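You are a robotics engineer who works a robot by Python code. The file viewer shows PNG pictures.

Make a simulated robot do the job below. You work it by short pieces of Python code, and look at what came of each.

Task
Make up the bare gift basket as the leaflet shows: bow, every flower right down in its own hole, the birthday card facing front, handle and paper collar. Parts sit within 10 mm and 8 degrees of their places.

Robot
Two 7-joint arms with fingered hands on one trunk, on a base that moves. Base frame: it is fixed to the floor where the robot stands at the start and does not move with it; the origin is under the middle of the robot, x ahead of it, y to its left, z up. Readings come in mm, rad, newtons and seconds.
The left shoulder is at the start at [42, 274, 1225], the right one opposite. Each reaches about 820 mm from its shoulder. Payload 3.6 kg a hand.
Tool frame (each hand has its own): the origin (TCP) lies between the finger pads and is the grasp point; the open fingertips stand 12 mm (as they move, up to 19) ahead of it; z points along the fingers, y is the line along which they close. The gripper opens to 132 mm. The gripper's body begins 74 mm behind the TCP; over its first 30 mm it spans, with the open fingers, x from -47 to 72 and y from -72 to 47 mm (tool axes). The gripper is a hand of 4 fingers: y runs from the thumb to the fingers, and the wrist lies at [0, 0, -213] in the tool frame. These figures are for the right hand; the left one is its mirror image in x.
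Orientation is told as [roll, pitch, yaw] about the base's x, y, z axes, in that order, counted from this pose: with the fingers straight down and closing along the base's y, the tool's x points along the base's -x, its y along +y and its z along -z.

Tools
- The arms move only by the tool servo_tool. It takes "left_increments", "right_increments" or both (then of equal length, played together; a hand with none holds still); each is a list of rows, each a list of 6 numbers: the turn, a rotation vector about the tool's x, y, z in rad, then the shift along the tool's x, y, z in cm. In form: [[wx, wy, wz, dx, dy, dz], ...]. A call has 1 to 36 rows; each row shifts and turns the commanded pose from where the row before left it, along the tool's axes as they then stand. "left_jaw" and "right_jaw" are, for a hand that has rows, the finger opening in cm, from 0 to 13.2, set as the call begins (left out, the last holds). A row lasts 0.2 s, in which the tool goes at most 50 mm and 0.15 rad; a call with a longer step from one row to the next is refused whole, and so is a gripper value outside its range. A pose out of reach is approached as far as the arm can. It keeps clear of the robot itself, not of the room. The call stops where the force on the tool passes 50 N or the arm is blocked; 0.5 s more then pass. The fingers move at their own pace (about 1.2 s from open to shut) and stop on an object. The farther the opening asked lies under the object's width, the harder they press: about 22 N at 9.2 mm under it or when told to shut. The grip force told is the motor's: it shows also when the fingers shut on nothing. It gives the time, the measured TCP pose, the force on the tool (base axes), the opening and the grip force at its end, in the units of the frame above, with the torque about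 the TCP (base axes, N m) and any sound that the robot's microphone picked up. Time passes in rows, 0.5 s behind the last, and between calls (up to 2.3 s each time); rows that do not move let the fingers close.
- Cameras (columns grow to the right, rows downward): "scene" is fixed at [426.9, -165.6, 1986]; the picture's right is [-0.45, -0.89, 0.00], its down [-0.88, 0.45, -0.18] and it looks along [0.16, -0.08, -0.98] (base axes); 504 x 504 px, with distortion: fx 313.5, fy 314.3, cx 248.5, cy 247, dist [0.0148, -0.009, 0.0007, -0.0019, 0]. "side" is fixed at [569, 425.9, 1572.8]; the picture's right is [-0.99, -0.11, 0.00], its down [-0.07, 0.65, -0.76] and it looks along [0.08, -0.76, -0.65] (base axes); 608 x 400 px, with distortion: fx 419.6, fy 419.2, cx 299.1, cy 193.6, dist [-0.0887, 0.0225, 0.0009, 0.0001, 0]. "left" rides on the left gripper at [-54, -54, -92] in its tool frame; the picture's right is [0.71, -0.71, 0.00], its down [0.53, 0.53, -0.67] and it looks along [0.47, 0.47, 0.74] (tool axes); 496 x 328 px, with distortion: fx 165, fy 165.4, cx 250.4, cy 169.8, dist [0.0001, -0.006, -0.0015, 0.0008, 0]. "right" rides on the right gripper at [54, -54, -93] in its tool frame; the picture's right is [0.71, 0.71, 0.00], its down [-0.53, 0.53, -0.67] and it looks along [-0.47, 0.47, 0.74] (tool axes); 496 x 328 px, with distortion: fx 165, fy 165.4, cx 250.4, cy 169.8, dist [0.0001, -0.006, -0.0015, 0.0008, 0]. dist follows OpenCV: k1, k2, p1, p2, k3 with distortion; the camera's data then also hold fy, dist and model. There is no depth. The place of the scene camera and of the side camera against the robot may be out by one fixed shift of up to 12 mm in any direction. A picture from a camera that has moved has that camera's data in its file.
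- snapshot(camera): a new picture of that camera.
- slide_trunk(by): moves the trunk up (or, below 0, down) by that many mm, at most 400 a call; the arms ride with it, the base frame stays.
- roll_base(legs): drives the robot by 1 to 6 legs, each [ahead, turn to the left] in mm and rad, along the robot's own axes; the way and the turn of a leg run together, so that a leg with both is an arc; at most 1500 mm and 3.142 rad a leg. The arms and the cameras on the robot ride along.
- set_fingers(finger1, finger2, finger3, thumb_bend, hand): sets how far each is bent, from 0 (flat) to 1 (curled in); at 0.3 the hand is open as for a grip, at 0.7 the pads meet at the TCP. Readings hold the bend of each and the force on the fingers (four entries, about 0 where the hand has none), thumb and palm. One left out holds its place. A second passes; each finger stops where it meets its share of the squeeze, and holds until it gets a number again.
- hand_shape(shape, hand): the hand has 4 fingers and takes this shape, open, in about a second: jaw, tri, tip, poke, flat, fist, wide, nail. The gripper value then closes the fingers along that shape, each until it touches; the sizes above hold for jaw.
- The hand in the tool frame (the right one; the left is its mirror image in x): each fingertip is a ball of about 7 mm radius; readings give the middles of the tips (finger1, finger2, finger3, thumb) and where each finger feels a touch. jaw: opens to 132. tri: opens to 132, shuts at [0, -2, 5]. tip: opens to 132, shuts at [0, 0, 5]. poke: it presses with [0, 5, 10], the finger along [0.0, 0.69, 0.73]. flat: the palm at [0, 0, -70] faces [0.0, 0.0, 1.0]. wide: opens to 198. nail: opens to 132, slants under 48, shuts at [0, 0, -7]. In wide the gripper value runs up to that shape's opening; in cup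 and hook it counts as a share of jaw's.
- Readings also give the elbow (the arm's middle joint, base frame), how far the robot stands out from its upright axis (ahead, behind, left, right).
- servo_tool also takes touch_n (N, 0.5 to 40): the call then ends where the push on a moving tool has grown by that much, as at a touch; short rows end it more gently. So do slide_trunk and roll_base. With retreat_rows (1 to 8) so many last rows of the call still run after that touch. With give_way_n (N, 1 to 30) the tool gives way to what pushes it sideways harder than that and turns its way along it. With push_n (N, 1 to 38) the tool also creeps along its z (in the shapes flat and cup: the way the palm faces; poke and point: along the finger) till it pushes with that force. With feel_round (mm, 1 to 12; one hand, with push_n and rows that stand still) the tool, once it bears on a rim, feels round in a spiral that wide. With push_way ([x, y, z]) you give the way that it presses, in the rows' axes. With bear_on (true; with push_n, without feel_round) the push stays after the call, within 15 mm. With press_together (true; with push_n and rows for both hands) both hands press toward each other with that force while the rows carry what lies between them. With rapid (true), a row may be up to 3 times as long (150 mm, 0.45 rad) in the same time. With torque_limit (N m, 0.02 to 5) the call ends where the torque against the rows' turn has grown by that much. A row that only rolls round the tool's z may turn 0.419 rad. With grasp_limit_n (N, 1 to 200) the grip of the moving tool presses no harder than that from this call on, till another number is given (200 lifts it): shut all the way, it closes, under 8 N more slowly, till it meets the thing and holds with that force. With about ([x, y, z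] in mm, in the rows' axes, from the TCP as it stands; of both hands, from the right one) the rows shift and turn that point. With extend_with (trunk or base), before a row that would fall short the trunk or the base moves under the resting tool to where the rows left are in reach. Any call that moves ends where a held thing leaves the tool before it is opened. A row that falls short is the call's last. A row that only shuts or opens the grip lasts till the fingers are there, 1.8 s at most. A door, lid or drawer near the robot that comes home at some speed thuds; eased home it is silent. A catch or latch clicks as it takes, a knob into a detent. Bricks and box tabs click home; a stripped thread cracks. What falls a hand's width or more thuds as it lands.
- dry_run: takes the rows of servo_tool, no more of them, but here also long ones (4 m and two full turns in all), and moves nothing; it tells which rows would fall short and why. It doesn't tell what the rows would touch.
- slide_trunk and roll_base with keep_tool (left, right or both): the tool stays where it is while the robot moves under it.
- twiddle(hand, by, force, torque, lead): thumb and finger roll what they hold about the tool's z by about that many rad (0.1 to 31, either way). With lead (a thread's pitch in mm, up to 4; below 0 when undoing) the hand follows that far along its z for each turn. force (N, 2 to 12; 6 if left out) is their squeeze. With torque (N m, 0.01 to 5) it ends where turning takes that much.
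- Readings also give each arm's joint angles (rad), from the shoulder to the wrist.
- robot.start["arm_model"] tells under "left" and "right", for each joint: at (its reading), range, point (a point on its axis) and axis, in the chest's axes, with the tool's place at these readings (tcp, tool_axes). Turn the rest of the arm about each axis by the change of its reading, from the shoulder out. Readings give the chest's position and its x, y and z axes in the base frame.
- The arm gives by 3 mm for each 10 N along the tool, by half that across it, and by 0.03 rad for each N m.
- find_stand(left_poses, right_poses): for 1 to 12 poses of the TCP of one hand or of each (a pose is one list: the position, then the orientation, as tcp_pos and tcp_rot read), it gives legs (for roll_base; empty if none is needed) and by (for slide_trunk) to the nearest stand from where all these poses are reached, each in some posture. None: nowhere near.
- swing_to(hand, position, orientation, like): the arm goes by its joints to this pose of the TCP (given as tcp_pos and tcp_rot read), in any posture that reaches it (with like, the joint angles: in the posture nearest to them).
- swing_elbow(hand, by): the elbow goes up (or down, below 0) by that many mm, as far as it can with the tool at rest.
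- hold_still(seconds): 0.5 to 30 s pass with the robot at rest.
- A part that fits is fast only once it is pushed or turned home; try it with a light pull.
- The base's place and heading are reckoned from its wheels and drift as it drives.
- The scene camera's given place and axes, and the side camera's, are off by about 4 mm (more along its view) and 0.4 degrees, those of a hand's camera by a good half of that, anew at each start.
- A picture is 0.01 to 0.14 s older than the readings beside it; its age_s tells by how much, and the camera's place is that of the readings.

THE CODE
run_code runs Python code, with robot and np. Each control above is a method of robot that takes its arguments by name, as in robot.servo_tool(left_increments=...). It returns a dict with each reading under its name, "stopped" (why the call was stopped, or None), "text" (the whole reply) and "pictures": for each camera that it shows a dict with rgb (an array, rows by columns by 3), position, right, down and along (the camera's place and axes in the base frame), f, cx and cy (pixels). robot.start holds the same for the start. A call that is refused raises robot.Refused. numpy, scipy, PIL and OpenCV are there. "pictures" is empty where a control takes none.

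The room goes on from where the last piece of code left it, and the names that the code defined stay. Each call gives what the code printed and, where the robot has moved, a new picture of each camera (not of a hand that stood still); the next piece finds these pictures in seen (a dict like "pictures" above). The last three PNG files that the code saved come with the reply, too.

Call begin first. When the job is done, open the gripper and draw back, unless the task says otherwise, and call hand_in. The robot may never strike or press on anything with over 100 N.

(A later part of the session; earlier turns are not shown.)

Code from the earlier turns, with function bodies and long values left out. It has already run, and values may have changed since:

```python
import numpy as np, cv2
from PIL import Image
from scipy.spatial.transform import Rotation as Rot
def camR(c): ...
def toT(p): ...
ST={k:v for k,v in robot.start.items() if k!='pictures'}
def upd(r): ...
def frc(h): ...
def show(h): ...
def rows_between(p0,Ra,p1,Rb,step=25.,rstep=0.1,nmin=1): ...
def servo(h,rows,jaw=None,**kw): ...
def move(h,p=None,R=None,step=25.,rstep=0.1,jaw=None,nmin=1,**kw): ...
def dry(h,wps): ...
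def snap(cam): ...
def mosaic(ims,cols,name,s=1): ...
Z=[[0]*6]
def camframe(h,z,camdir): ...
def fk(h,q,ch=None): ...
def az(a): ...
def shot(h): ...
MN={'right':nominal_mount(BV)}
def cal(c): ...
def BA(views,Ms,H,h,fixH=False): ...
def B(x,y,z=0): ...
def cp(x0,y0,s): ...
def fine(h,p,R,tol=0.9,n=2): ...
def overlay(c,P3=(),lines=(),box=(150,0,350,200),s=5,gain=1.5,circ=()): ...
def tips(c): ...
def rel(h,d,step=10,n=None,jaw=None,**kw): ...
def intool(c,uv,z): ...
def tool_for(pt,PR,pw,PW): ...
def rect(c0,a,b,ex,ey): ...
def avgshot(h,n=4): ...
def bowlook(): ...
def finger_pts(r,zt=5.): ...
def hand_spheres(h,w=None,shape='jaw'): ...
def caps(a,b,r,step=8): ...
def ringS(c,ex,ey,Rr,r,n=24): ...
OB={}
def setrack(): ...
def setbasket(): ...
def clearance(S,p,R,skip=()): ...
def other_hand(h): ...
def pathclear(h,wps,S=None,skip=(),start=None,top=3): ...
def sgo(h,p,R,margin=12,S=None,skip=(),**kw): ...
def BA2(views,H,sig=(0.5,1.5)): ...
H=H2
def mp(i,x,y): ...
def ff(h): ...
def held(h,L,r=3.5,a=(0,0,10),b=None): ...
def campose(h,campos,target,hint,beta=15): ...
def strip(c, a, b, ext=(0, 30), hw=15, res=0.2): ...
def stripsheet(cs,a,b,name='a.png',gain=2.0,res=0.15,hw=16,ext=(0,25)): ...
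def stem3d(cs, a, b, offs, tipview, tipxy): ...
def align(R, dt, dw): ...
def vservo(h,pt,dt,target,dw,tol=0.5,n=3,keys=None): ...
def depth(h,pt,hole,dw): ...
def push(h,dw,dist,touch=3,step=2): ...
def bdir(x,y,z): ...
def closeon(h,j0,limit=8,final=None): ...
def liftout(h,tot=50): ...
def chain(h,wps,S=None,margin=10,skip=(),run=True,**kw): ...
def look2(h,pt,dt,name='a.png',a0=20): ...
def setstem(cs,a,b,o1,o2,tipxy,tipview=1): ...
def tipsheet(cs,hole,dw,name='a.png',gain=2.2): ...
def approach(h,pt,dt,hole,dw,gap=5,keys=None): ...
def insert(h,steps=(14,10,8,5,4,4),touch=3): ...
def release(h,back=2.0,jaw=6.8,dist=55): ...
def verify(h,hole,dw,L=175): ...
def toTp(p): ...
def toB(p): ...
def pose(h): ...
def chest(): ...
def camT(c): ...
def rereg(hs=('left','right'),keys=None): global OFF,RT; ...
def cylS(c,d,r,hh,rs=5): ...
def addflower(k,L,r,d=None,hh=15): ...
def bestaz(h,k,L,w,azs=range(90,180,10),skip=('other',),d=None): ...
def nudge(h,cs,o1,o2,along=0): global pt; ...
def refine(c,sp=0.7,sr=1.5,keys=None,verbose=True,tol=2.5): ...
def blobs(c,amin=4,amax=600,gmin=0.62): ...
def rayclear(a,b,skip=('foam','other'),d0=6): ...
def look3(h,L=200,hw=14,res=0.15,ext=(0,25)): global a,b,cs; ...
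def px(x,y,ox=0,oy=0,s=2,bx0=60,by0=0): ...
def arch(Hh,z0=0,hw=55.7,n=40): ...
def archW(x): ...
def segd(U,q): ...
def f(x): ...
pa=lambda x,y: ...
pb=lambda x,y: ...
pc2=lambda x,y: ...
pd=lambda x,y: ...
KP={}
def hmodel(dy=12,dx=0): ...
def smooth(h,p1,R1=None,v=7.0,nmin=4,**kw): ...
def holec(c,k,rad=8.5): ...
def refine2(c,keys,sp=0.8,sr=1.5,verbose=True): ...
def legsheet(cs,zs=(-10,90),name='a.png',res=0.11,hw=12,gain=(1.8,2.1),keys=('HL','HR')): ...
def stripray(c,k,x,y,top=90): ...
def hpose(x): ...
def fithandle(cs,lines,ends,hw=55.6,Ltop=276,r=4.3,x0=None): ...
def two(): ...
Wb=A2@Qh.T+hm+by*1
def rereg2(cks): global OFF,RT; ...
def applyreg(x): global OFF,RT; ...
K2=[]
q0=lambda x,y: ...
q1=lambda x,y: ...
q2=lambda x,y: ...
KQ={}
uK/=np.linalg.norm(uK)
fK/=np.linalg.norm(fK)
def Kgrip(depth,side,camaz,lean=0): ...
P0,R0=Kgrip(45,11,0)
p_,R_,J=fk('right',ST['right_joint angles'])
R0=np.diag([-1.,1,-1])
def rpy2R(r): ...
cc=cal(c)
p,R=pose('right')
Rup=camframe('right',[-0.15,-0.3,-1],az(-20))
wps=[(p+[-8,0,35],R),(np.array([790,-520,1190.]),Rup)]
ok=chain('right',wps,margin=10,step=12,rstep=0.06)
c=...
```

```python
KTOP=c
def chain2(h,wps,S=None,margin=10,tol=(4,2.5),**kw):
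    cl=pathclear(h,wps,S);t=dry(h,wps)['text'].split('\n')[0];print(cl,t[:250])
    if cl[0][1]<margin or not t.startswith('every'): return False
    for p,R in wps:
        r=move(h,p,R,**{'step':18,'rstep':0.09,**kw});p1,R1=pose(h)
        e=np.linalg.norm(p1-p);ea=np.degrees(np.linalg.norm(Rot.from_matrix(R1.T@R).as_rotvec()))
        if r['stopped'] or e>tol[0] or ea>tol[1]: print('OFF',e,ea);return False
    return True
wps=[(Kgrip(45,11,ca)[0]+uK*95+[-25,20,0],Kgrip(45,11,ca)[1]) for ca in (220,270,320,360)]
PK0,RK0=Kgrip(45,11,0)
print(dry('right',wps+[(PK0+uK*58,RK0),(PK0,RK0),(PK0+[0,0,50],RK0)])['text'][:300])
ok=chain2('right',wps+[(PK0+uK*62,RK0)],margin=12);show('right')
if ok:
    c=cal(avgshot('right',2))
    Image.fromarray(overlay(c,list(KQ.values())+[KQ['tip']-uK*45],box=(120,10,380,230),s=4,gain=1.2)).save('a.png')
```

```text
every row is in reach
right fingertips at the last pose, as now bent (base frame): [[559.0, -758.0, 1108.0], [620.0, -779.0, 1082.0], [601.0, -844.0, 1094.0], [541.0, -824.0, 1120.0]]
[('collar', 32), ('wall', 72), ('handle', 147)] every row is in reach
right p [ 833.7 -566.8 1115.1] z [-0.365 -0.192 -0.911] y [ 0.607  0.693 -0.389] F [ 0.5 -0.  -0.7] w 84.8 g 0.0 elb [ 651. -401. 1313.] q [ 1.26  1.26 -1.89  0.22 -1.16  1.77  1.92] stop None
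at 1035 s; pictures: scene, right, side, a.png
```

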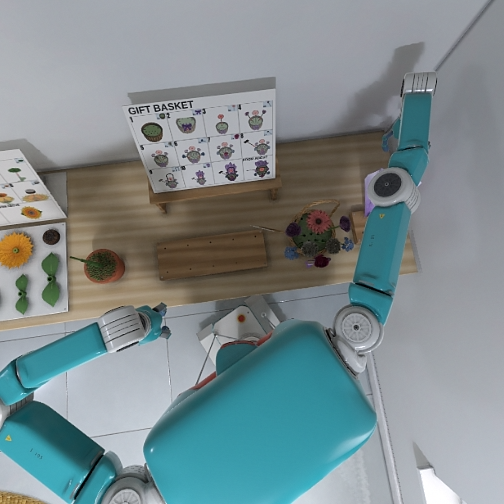

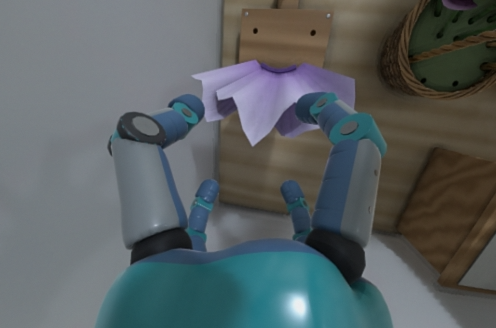

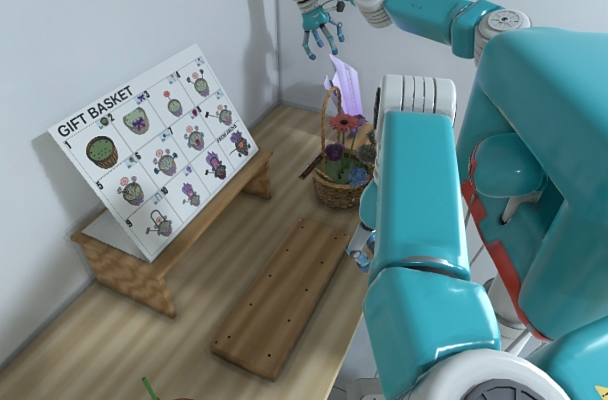

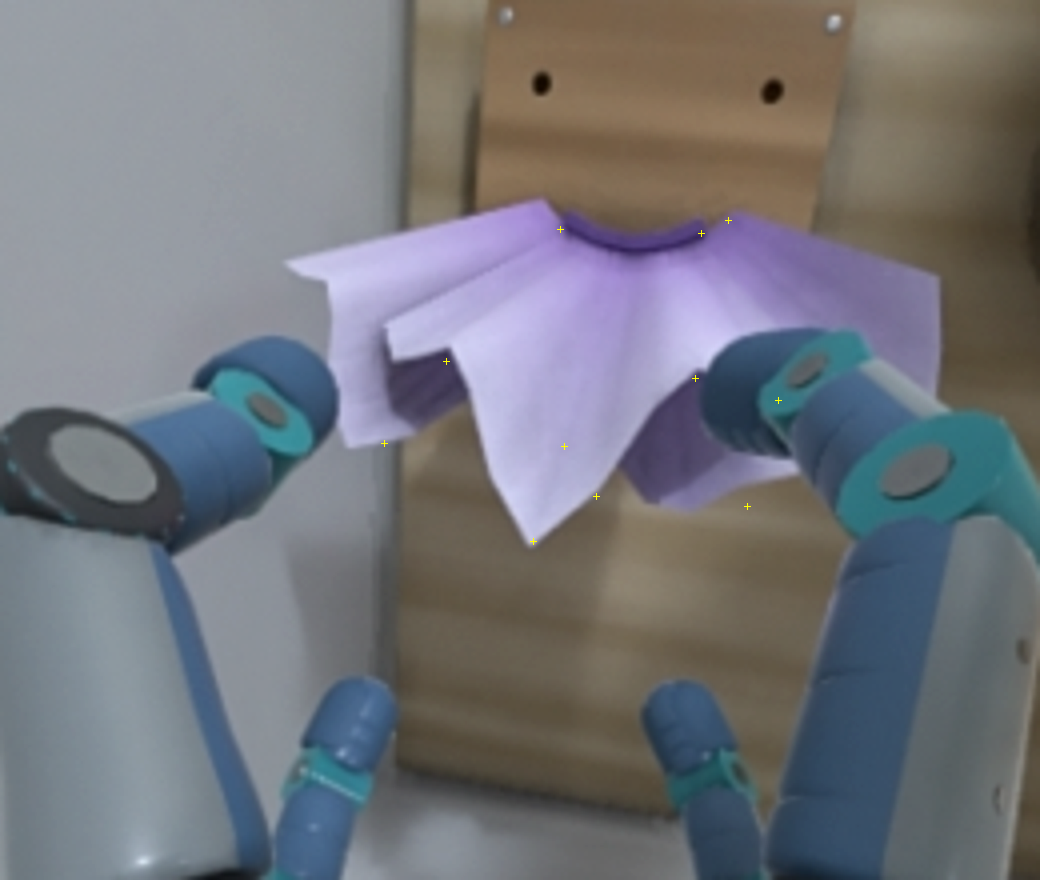

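```python
K2.append(c)
servo('right',Z*3,10.0)
ims=[]
for d in (35,17,0):
    r=rel('right',PK0+uK*d-pose('right')[0],step=4,touch_n=2);show('right');print(ff('right'))
    if r['stopped'] or max(ff('right'))>0.4:break
c=cal(avgshot('right',2))
Image.fromarray(overlay(c,[KQ[k] for k in ('tip','lsh','lval','rval','m2','barL','barR')]+[KQ['tip']-uK*45],box=(100,10,400,240),s=4,gain=1.2)).save('a.png')
```

```text
right p [ 822.9 -566.9 1087.1] z [-0.366 -0.193 -0.91 ] y [ 0.604  0.695 -0.39 ] F [ 1.5  0.4 -0.4] w 99.0 g 0.0 elb [ 631. -433. 1331.] q [ 1.26  1.38 -1.88  0.53 -1.15  1.66  2.08] stop None
[0.0, 0.0, 0.0, 0.0]
right p [ 816.5 -568.2 1071.4] z [-0.366 -0.193 -0.91 ] y [ 0.604  0.695 -0.39 ] F [ 1.2 -1.1  0. ] w 99.0 g 0.1 elb [ 624. -443. 1331.] q [ 1.24  1.42 -1.88  0.62 -1.15  1.61  2.12] stop None
[0.0, 0.0, 0.0, 0.0]
right p [ 809.9 -566.9 1056.4] z [-0.366 -0.193 -0.91 ] y [ 0.604  0.695 -0.39 ] F [-0.  -0.5  0.2] w 99.0 g 0.1 elb [ 620. -446. 1331.] q [ 1.22  1.44 -1.88  0.69 -1.14  1.57  2.15] stop None
[0.0, 0.0, 0.0, 0.0]
at 1041 s; pictures: scene, right, side, a.png
```

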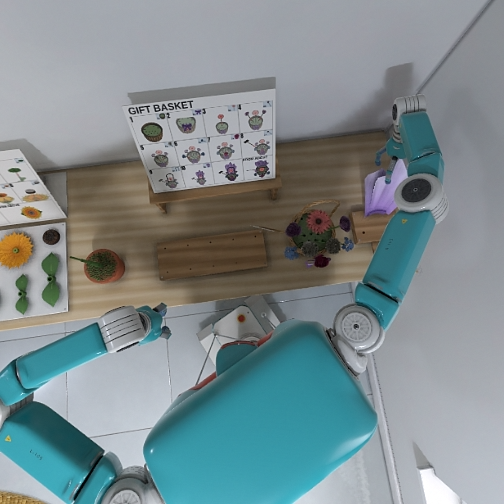

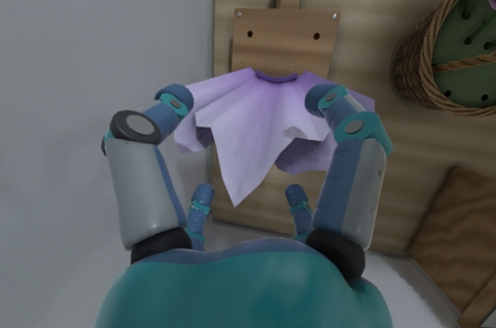

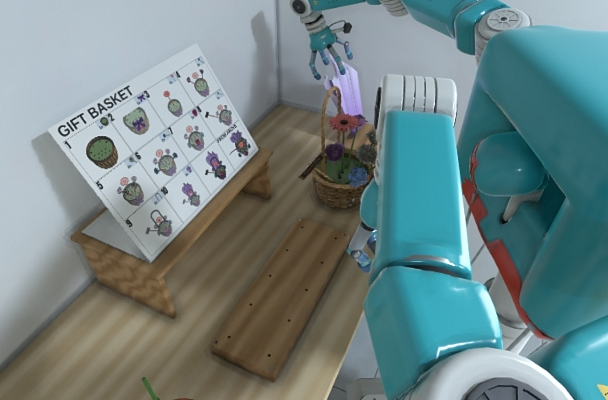

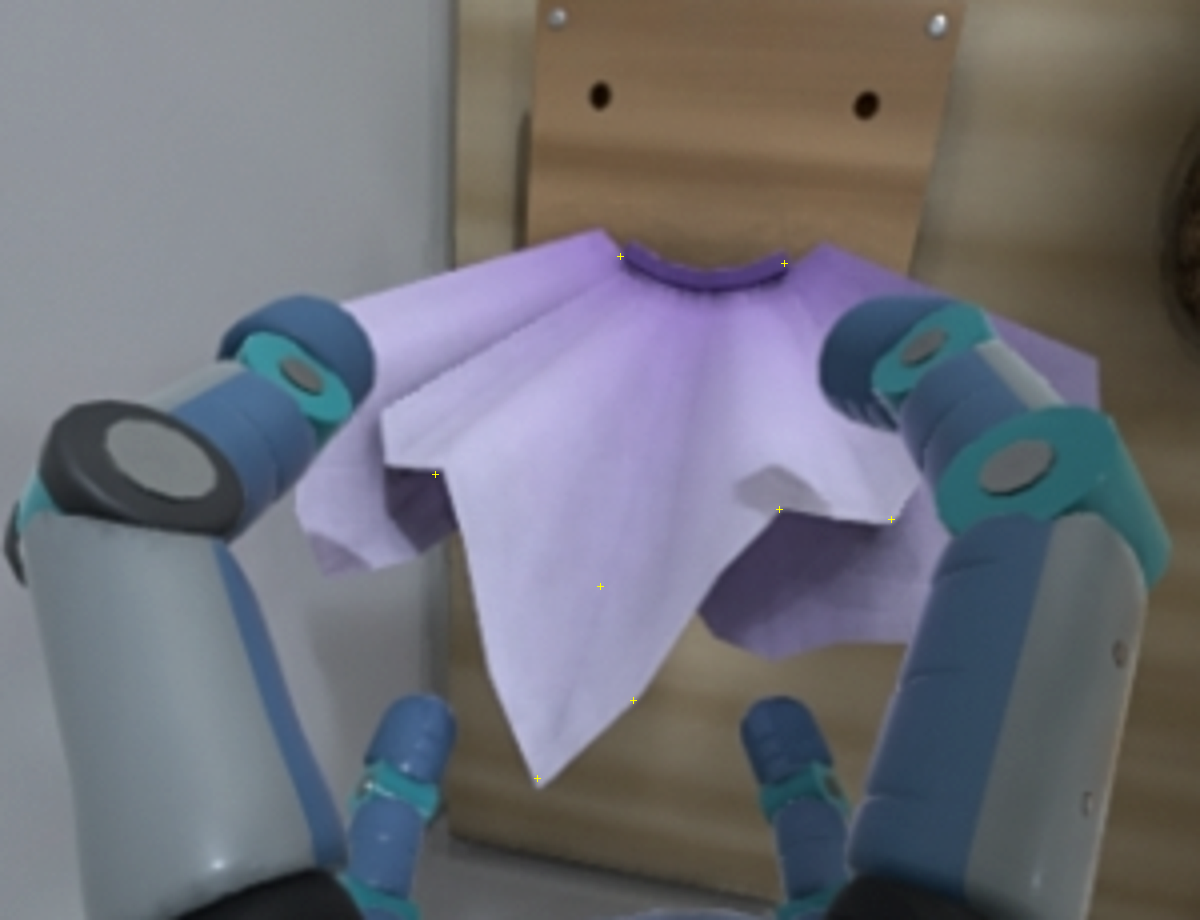

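```python
K2.append(c)
mk_=[KQ[k] for k in ('tip','lsh','lval','rval','m2','barL','barR')]
ims=[]
for j in (8.0,6.5,5.0,4.0,3.0,2.2):
    servo('right',Z*2,j,grasp_limit_n=4);f_=ff('right')
    print(j,ST['right_width'],f_,ST.get('right_touch') if max(f_)>0.25 else '',frc('right').round(1))
    c=cal(shot('right'));ims.append(overlay(c,mk_,box=(160,50,360,230),s=2.5,gain=1.2))
    if max(f_)>1.0:break
mosaic(ims,3,'a.png')
```

```text
8.0 79.5 [0.0, 0.0, 0.0, 0.0]  [0.2 0.4 0.7]
6.5 65.8 [0.1, 0.0, 0.0, 0.0]  [ 0.5 -0.5 -0.4]
5.0 48.3 [0.1, 0.1, 0.0, 0.1]  [0.2 0.4 0.3]
4.0 37.6 [1.2, 0.0, 0.0, 1.2] [[20.4, 3.7, 3.7], None, None, [-3.7, -20.9, 3.5]] [-1.9  0.2  1.2]
at 1047 s; pictures: scene, right, side, a.png
```

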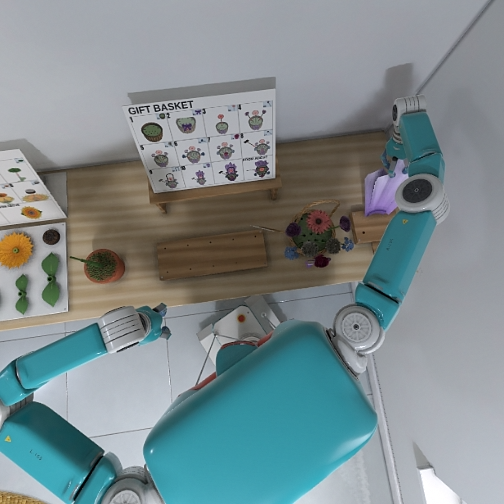

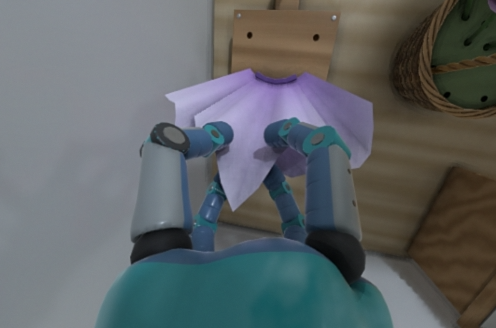

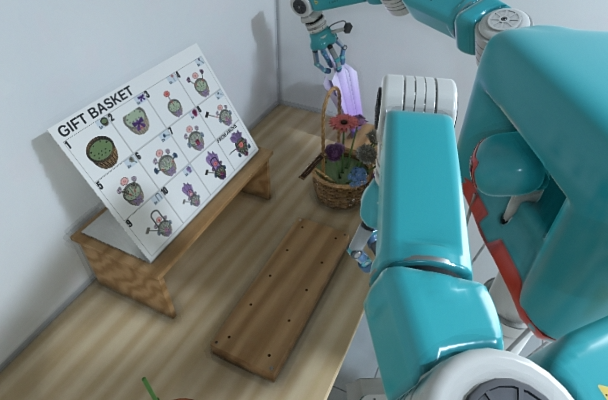

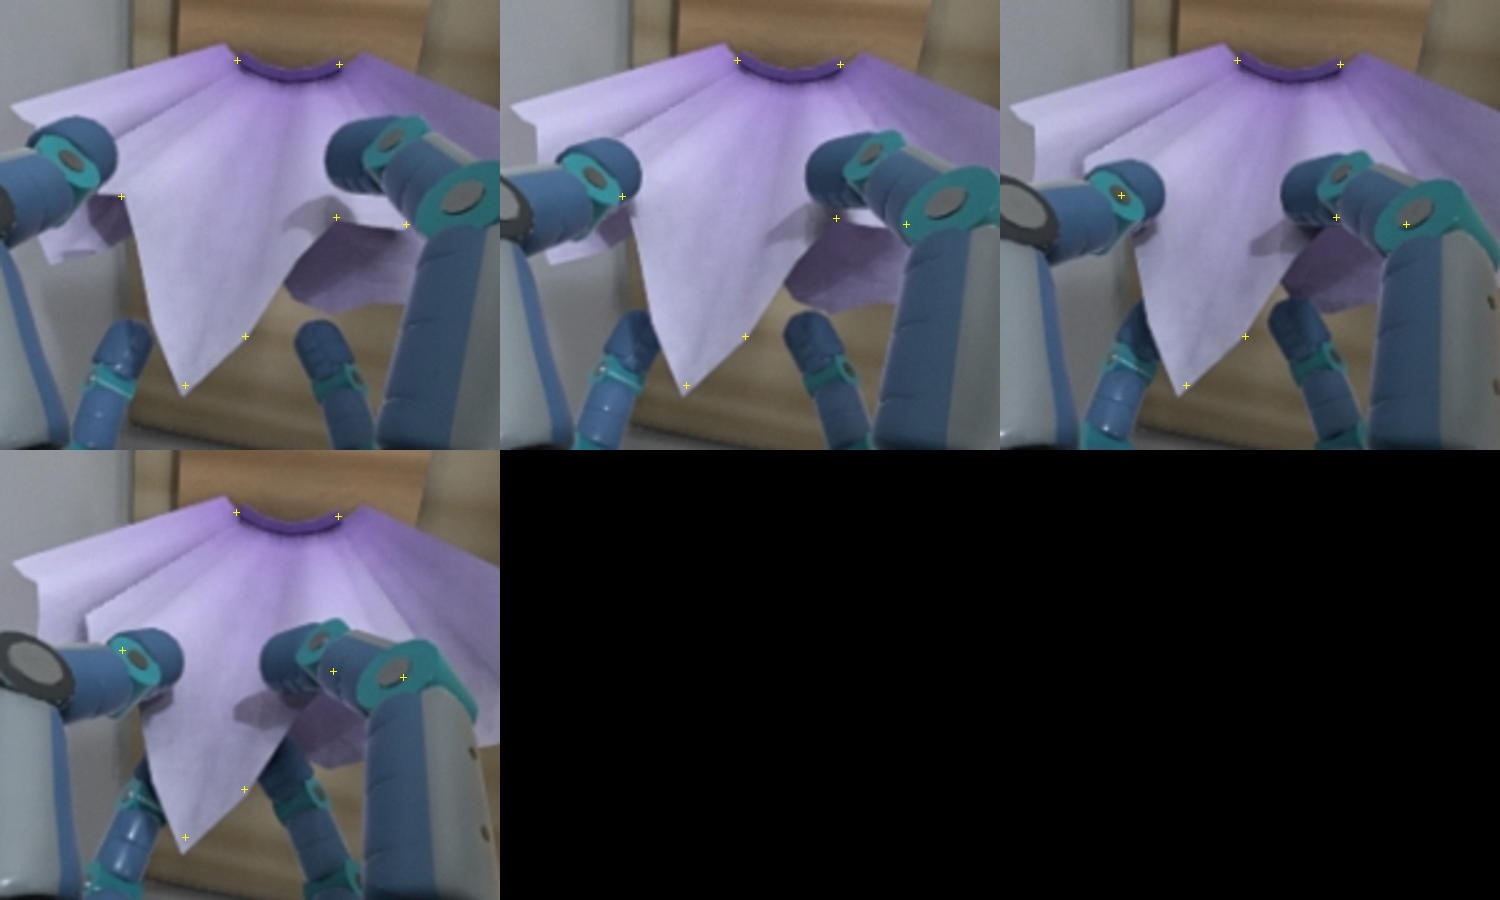

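```python
servo('right',Z*3,6.0);print(ST['right_width'],ff('right'))
Qk=Rot.from_rotvec(np.array([0,1.,0])*np.radians(-3.3)).as_matrix()
RK1=Qk@RK0;print(RK1[:,2])
PK1=PK0+fK*12.5-(Qk@uK)*8
p,R=pose('right')
r=servo('right',rows_between(p,R,PK1,RK1,3,0.02),touch_n=2);print(r['stopped']);show('right')
ims=[]
for j in (4.5,3.5,2.7,2.0,1.4,0.8):
    servo('right',Z*2,j,grasp_limit_n=4);f_=ff('right')
    print(j,ST['right_width'],f_,ST.get('right_touch') if max(f_)>0.25 else '',frc('right').round(1))
    c=cal(shot('right'));ims.append(overlay(c,mk_,box=(160,50,360,240),s=2.5,gain=1.2))
    if max(f_)>1.0:break
mosaic(ims,3,'a.png')
```

```text
60.7 [0.0, 0.1, 0.0, 0.0]
[-0.31  -0.191 -0.931]
None
right p [ 796.1 -566.5 1054.2] z [-0.308 -0.191 -0.932] y [ 0.628  0.696 -0.35 ] F [-0.7 -0.4  0. ] w 60.8 g 0.1 elb [ 597. -475. 1353.] q [ 1.24  1.58 -1.88  0.93 -1.18  1.46  2.27] stop None
4.5 43.1 [0.0, 0.0, 0.0, 0.0]  [-0.4 -0.1  0.7]
3.5 36.6 [0.0, 0.1, 0.0, 0.1]  [ 0.1 -0.6  0.3]
2.7 25.9 [0.1, 0.0, 0.1, 0.1]  [-0.2 -0.6  0.1]
2.0 21.9 [2.1, 2.8, 2.3, 2.0] [[12.3, 4.1, 4.4], [0.6, 10.4, 5.2], [-11.1, -1.3, 4.0], [-3.6, -11.3, 3.8]] [0.6 0.3 1.2]
at 1055 s; pictures: scene, right, side, a.png
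```

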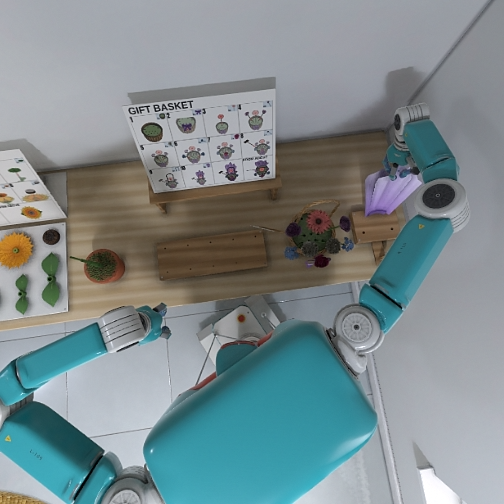

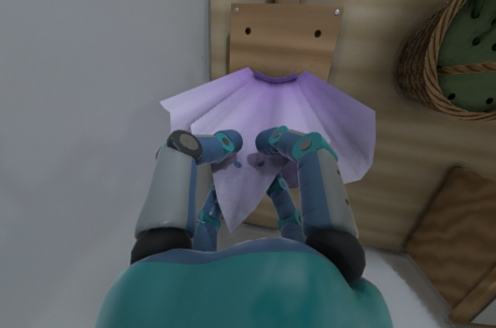

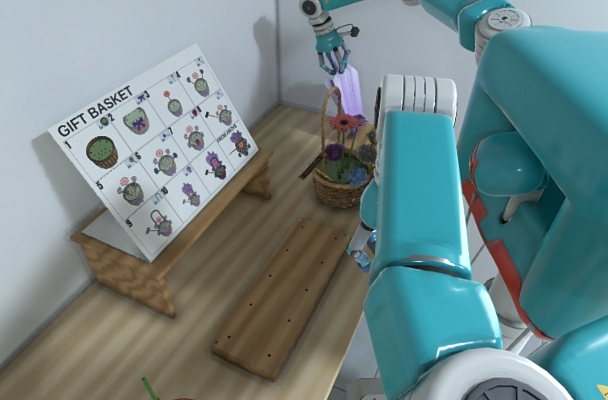

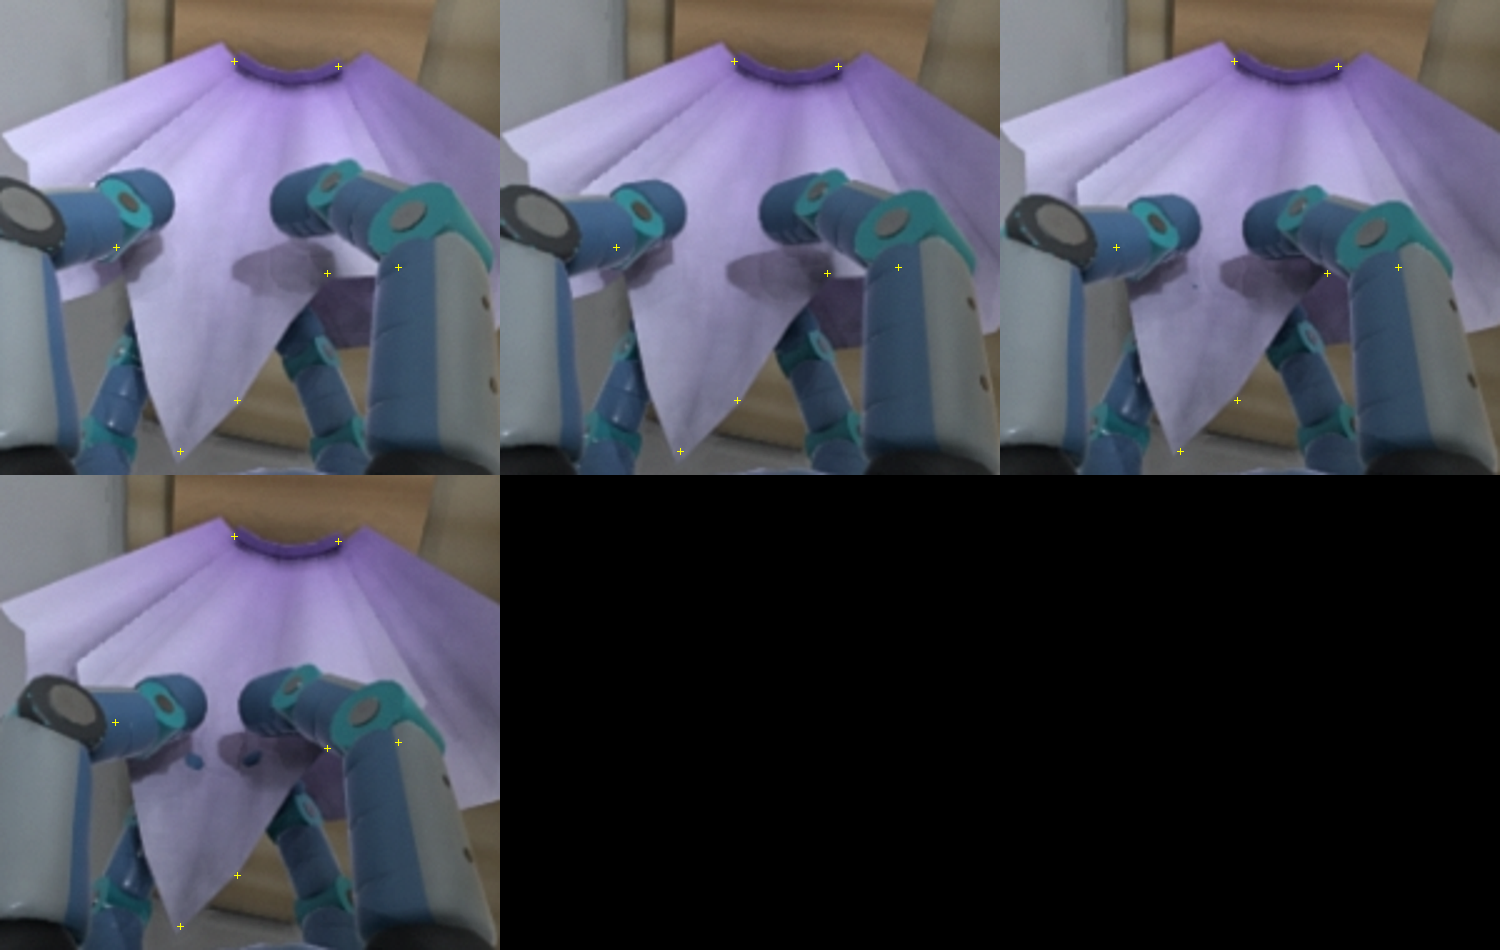

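```python
for lim in (8,12):
    servo('right',Z*5,0.0,grasp_limit_n=lim);print(lim,ST['right_width'],ff('right'),ST.get('right_touch'),frc('right').round(1))
upd(robot.hold_still(seconds=1.5));print(ST['right_width'],ff('right'),ST.get('right_touch'),toT(ST['right_mean force']).round(2))
cK0=cal(avgshot('right',3));ims=[overlay(cK0,mk_,box=(160,10,380,240),s=2.3,gain=1.2)]
for d in (10,12):
    r=rel('right',np.array([0.03,0,1])*d,step=2,touch_n=4);print(pose('right')[0].round(1),frc('right').round(1),ff('right'),ST['right_width'],ST.get('right_touch'))
    ims.append(overlay(cal(avgshot('right',2)),mk_,box=(160,10,380,240),s=2.3,gain=1.2))
    if r['stopped']:break
mosaic(ims,3,'a.png')
```

```text
8 21.0 [5.8, 7.2, 5.7, 4.8] [[10.4, 2.4, 4.6], [1.8, 10.9, 4.7], [-11.6, -1.6, 2.4], [-2.7, -11.6, 4.0]] [0.7 0.  0.2]
12 20.9 [8.6, 10.3, 9.6, 8.2] [[11.2, 3.2, 4.4], [1.3, 10.8, 5.7], [-11.1, -0.8, 3.8], [-2.5, -9.8, 3.5]] [-0.2 -0.6  0.7]
20.7 [8.8, 10.4, 10.6, 8.5] [[10.7, 2.9, 4.2], [1.3, 10.5, 4.4], [-11.2, -1.1, 3.9], [-3.2, -11.2, 4.2]] [ 0.    0.09 -0.03]
[ 794.7 -568.  1064.4] [-0.7  0.7 -0.6] [9.6, 11.4, 11.0, 9.0] 20.8 [[10.4, 2.8, 5.1], [0.9, 10.8, 3.5], [-10.8, -0.9, 3.1], [-3.2, -12.1, 4.3]]
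[ 795.9 -566.6 1074.6] [0.6 0.1 0. ] [9.6, 11.4, 11.1, 8.9] 20.8 [[10.5, 3.0, 3.5], [0.9, 11.4, 4.1], [-11.1, -1.4, 2.7], [-3.3, -12.1, 4.3]]
at 1063 s; pictures: scene, right, side, a.png
```

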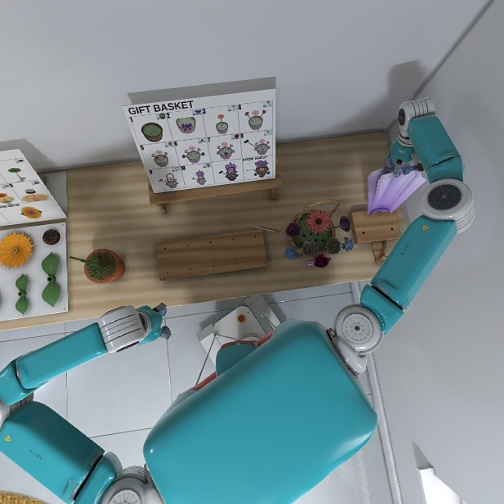

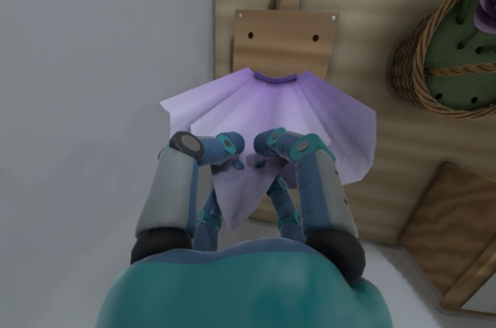

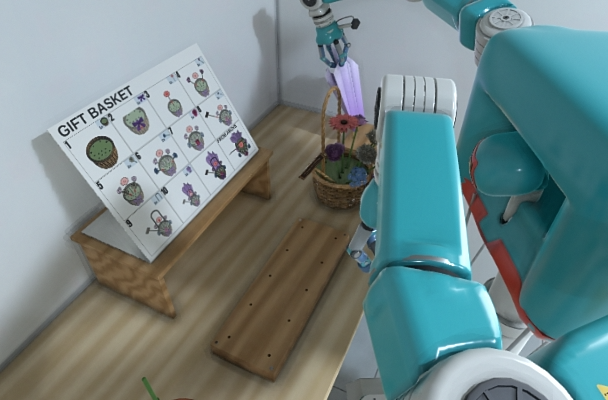

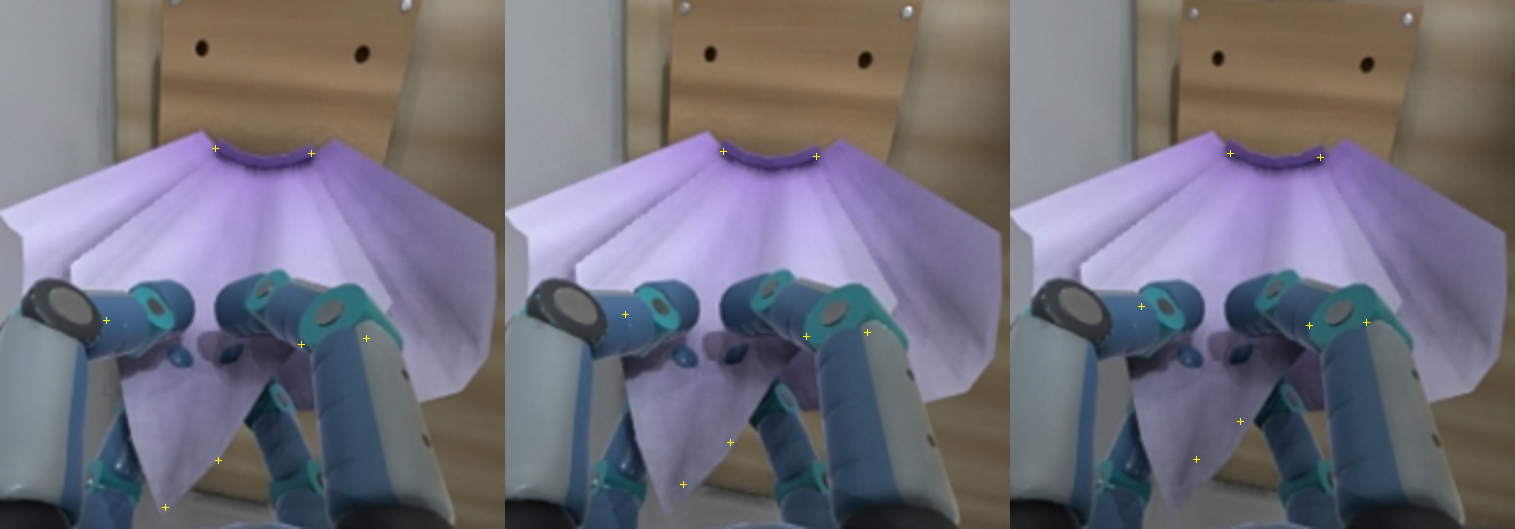

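```python
SK=OB.pop('collar').copy();SK[:,:3]=(SK[:,:3]-cK0['p'])@cK0['R']
ims=[]
for d in (10,18):
    r=rel('right',np.array([0.02,0,1])*d,step=2,touch_n=4);print(pose('right')[0].round(1),frc('right').round(1),ff('right'),ST['right_width'])
    if r['stopped']:break
def kview(c): 
    return overlay(c,[c['p']+c['R']@((X-cK0['p'])@cK0['R']) for X in mk_],box=(160,10,380,240),s=3,gain=1.2)
ims.append(kview(cK0));ims.append(kview(cal(avgshot('right',2))))
mosaic(ims,2,'a.png')
sd=snap('side');Image.fromarray(sd['rgb']).crop((280,0,440,200)).resize((800,1000),Image.BICUBIC).save('b.png')
```

```text
[ 795.5 -568.9 1084.8] [-0.2 -0.4  0. ] [9.4, 11.2, 11.6, 9.3] 21.2
[ 796.7 -566.8 1104.2] [ 0.3 -0.6 -0.1] [9.6, 11.2, 11.7, 9.4] 21.3
at 1067 s; pictures: scene, right, side, a.png, b.png
```

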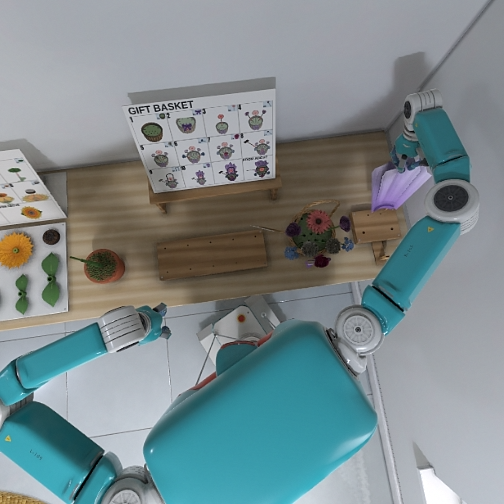

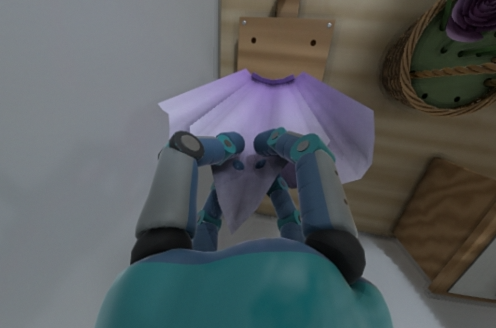

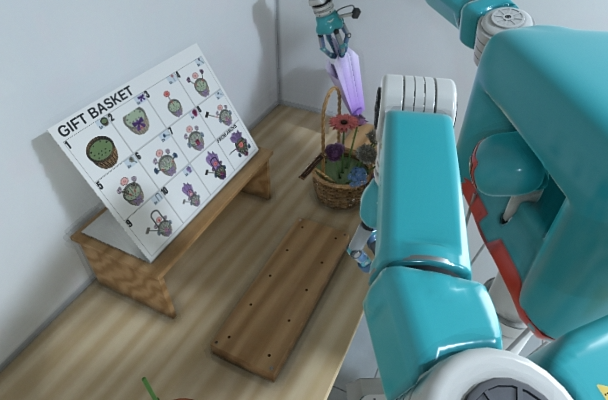

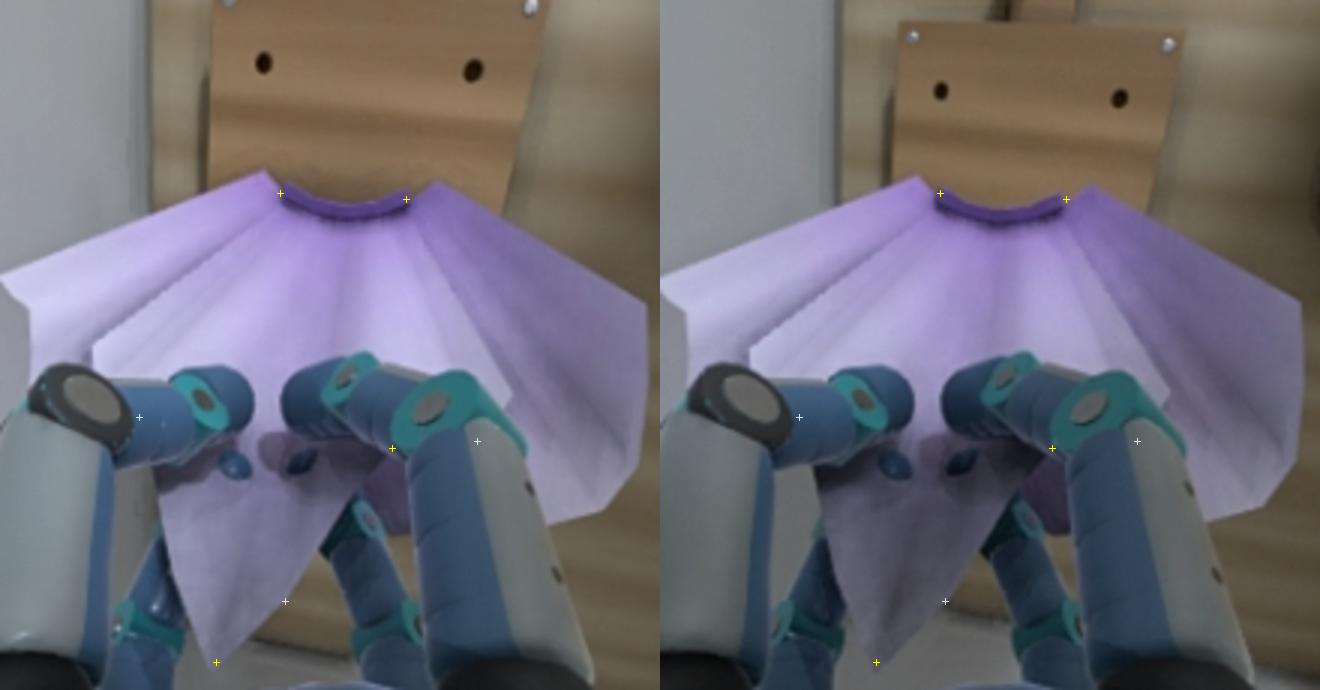

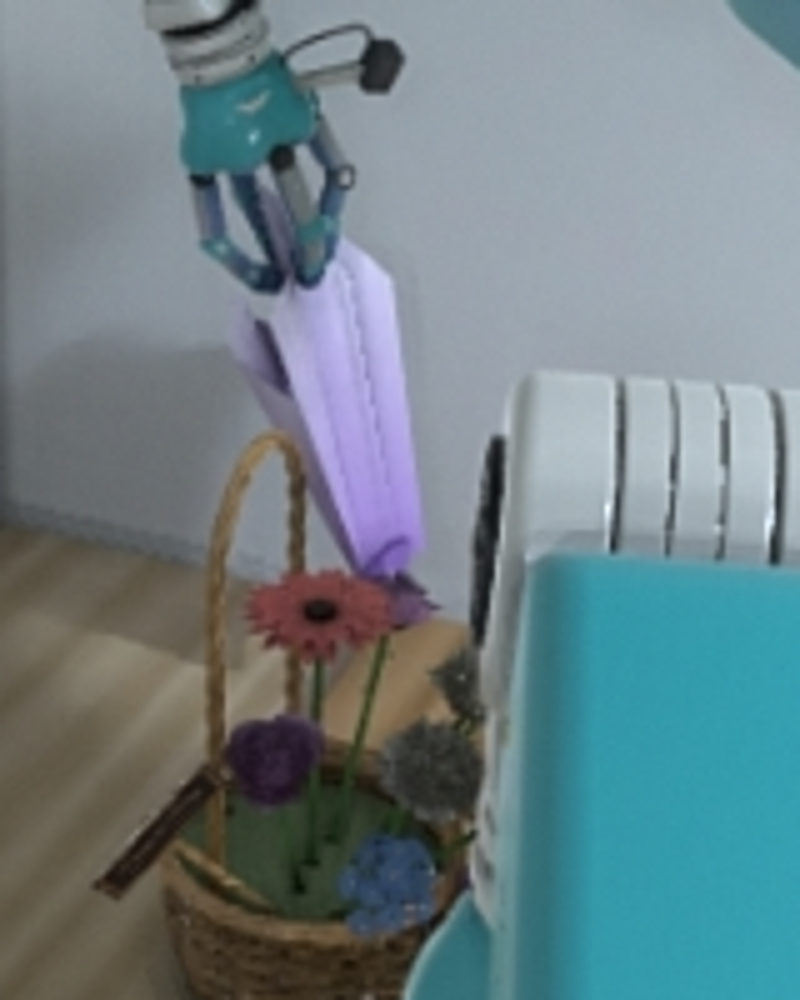

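```python
pr0=np.array([[722,-568+24.2,805],[722,-568-24.2,805.]])
SKp=np.concatenate([caps(q,q+[0,0,42],3) for q in pr0]);SKp[:,:3]=(SKp[:,:3]+[3,-3,0]-cK0['p'])@cK0['R']
SKall=np.r_[hand_spheres('right',21),SK,SKp]
p,R=pose('right')
RKb=Rot.from_euler('z',-1.45,degrees=True).as_matrix()@R
km=(H['KL']+H['KR'])/2;print(km)
ptK=(pr0.mean(0)+[3,-3,0]-cK0['p'])@cK0['R']
Pfin=km-[0,0,34.5]-RKb@ptK;print(Pfin)
wps=[(np.array([797,-530,1150.]),R),(np.array([812,-480,1180.]),R),(np.array([Pfin[0]+32,-430,1180.]),RKb),(np.array([Pfin[0]+32,Pfin[1],1180.]),RKb)]
print([pathclear('right',wps[:i+1],SKall,top=2) for i in range(len(wps))])
w2=wps+[(Pfin+[0,0,80],RKb),(Pfin,RKb)]
print(pathclear('right',w2,SKall,skip=('foam',),top=4),dry('right',w2+[(Pfin+uK*60,RKb)])['text'][:300])
```

```text
[ 735.259 -301.364  877.701]
[ 805.883 -298.654 1091.888]
[[('table', 22), ('wall', 23)], [('table', 22), ('wall', 23)], [('table', 22), ('wall', 23)], [('table', 22), ('wall', 23)]]
[('rim', -6), ('table', 0), ('handle', 2), ('wall', 23)] every row is in reach
right fingertips at the last pose, as now bent (base frame): [[679.0, -541.0, 1144.0], [698.0, -547.0, 1138.0], [692.0, -567.0, 1142.0], [674.0, -560.0, 1148.0]]
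at 1067 s; pictures: scene, side
```

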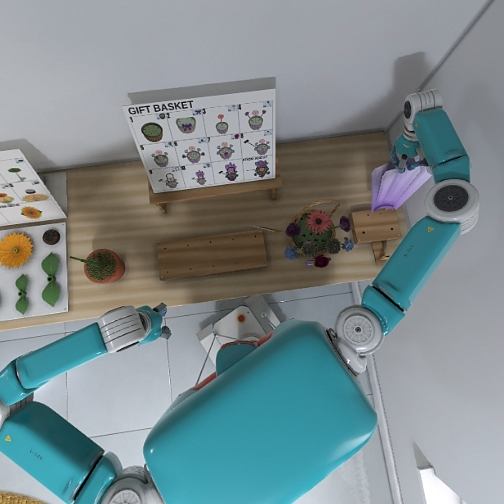

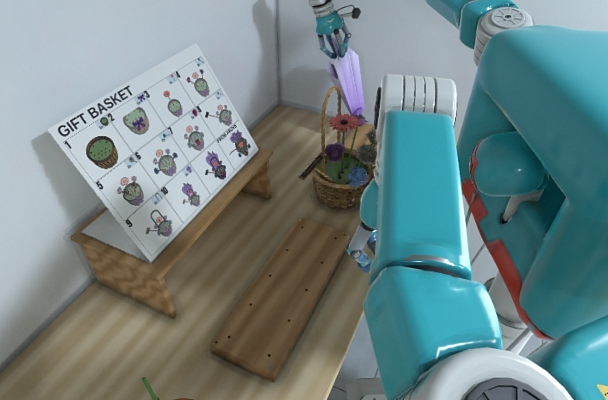

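```python
ok=True
for P_,R_ in wps:
    r=smooth('right',P_,R_,v=12);p1,R1=pose('right');print(p1.round(1),round(np.degrees(np.linalg.norm(Rot.from_matrix(R1.T@R_).as_rotvec())),2),ff('right'),ST['right_joint angles'])
    if r['stopped'] or np.linalg.norm(p1-P_)>5:ok=False;break
c=cal(avgshot('right',2))
Image.fromarray(overlay(c,[c['p']+c['R']@((X-cK0['p'])@cK0['R']) for X in mk_]+[H['KL'],H['KR']],lines=[Wb],box=(140,0,400,240),s=4,gain=1.3)).save('a.png')
```

```text
[ 796.4 -531.3 1149.1] 0.0 [9.8, 11.3, 11.5, 9.1] [1.557, 1.672, -1.899, 1.072, -1.293, 1.7, 2.375]
[ 811.4 -480.9 1180.2] 0.0 [10.1, 11.6, 11.6, 9.3] [1.634, 1.611, -1.852, 1.093, -1.3, 1.801, 2.484]
[ 840.4 -429.2 1179.8] 0.31 [10.0, 11.6, 11.4, 9.4] [1.623, 1.463, -1.824, 0.99, -1.258, 1.827, 2.559]
[ 836.2 -297.1 1180. ] 0.24 [9.9, 11.4, 11.3, 9.3] [1.691, 1.316, -1.801, 1.155, -1.159, 1.81, 2.887]
at 1077 s; pictures: scene, right, side, a.png
```

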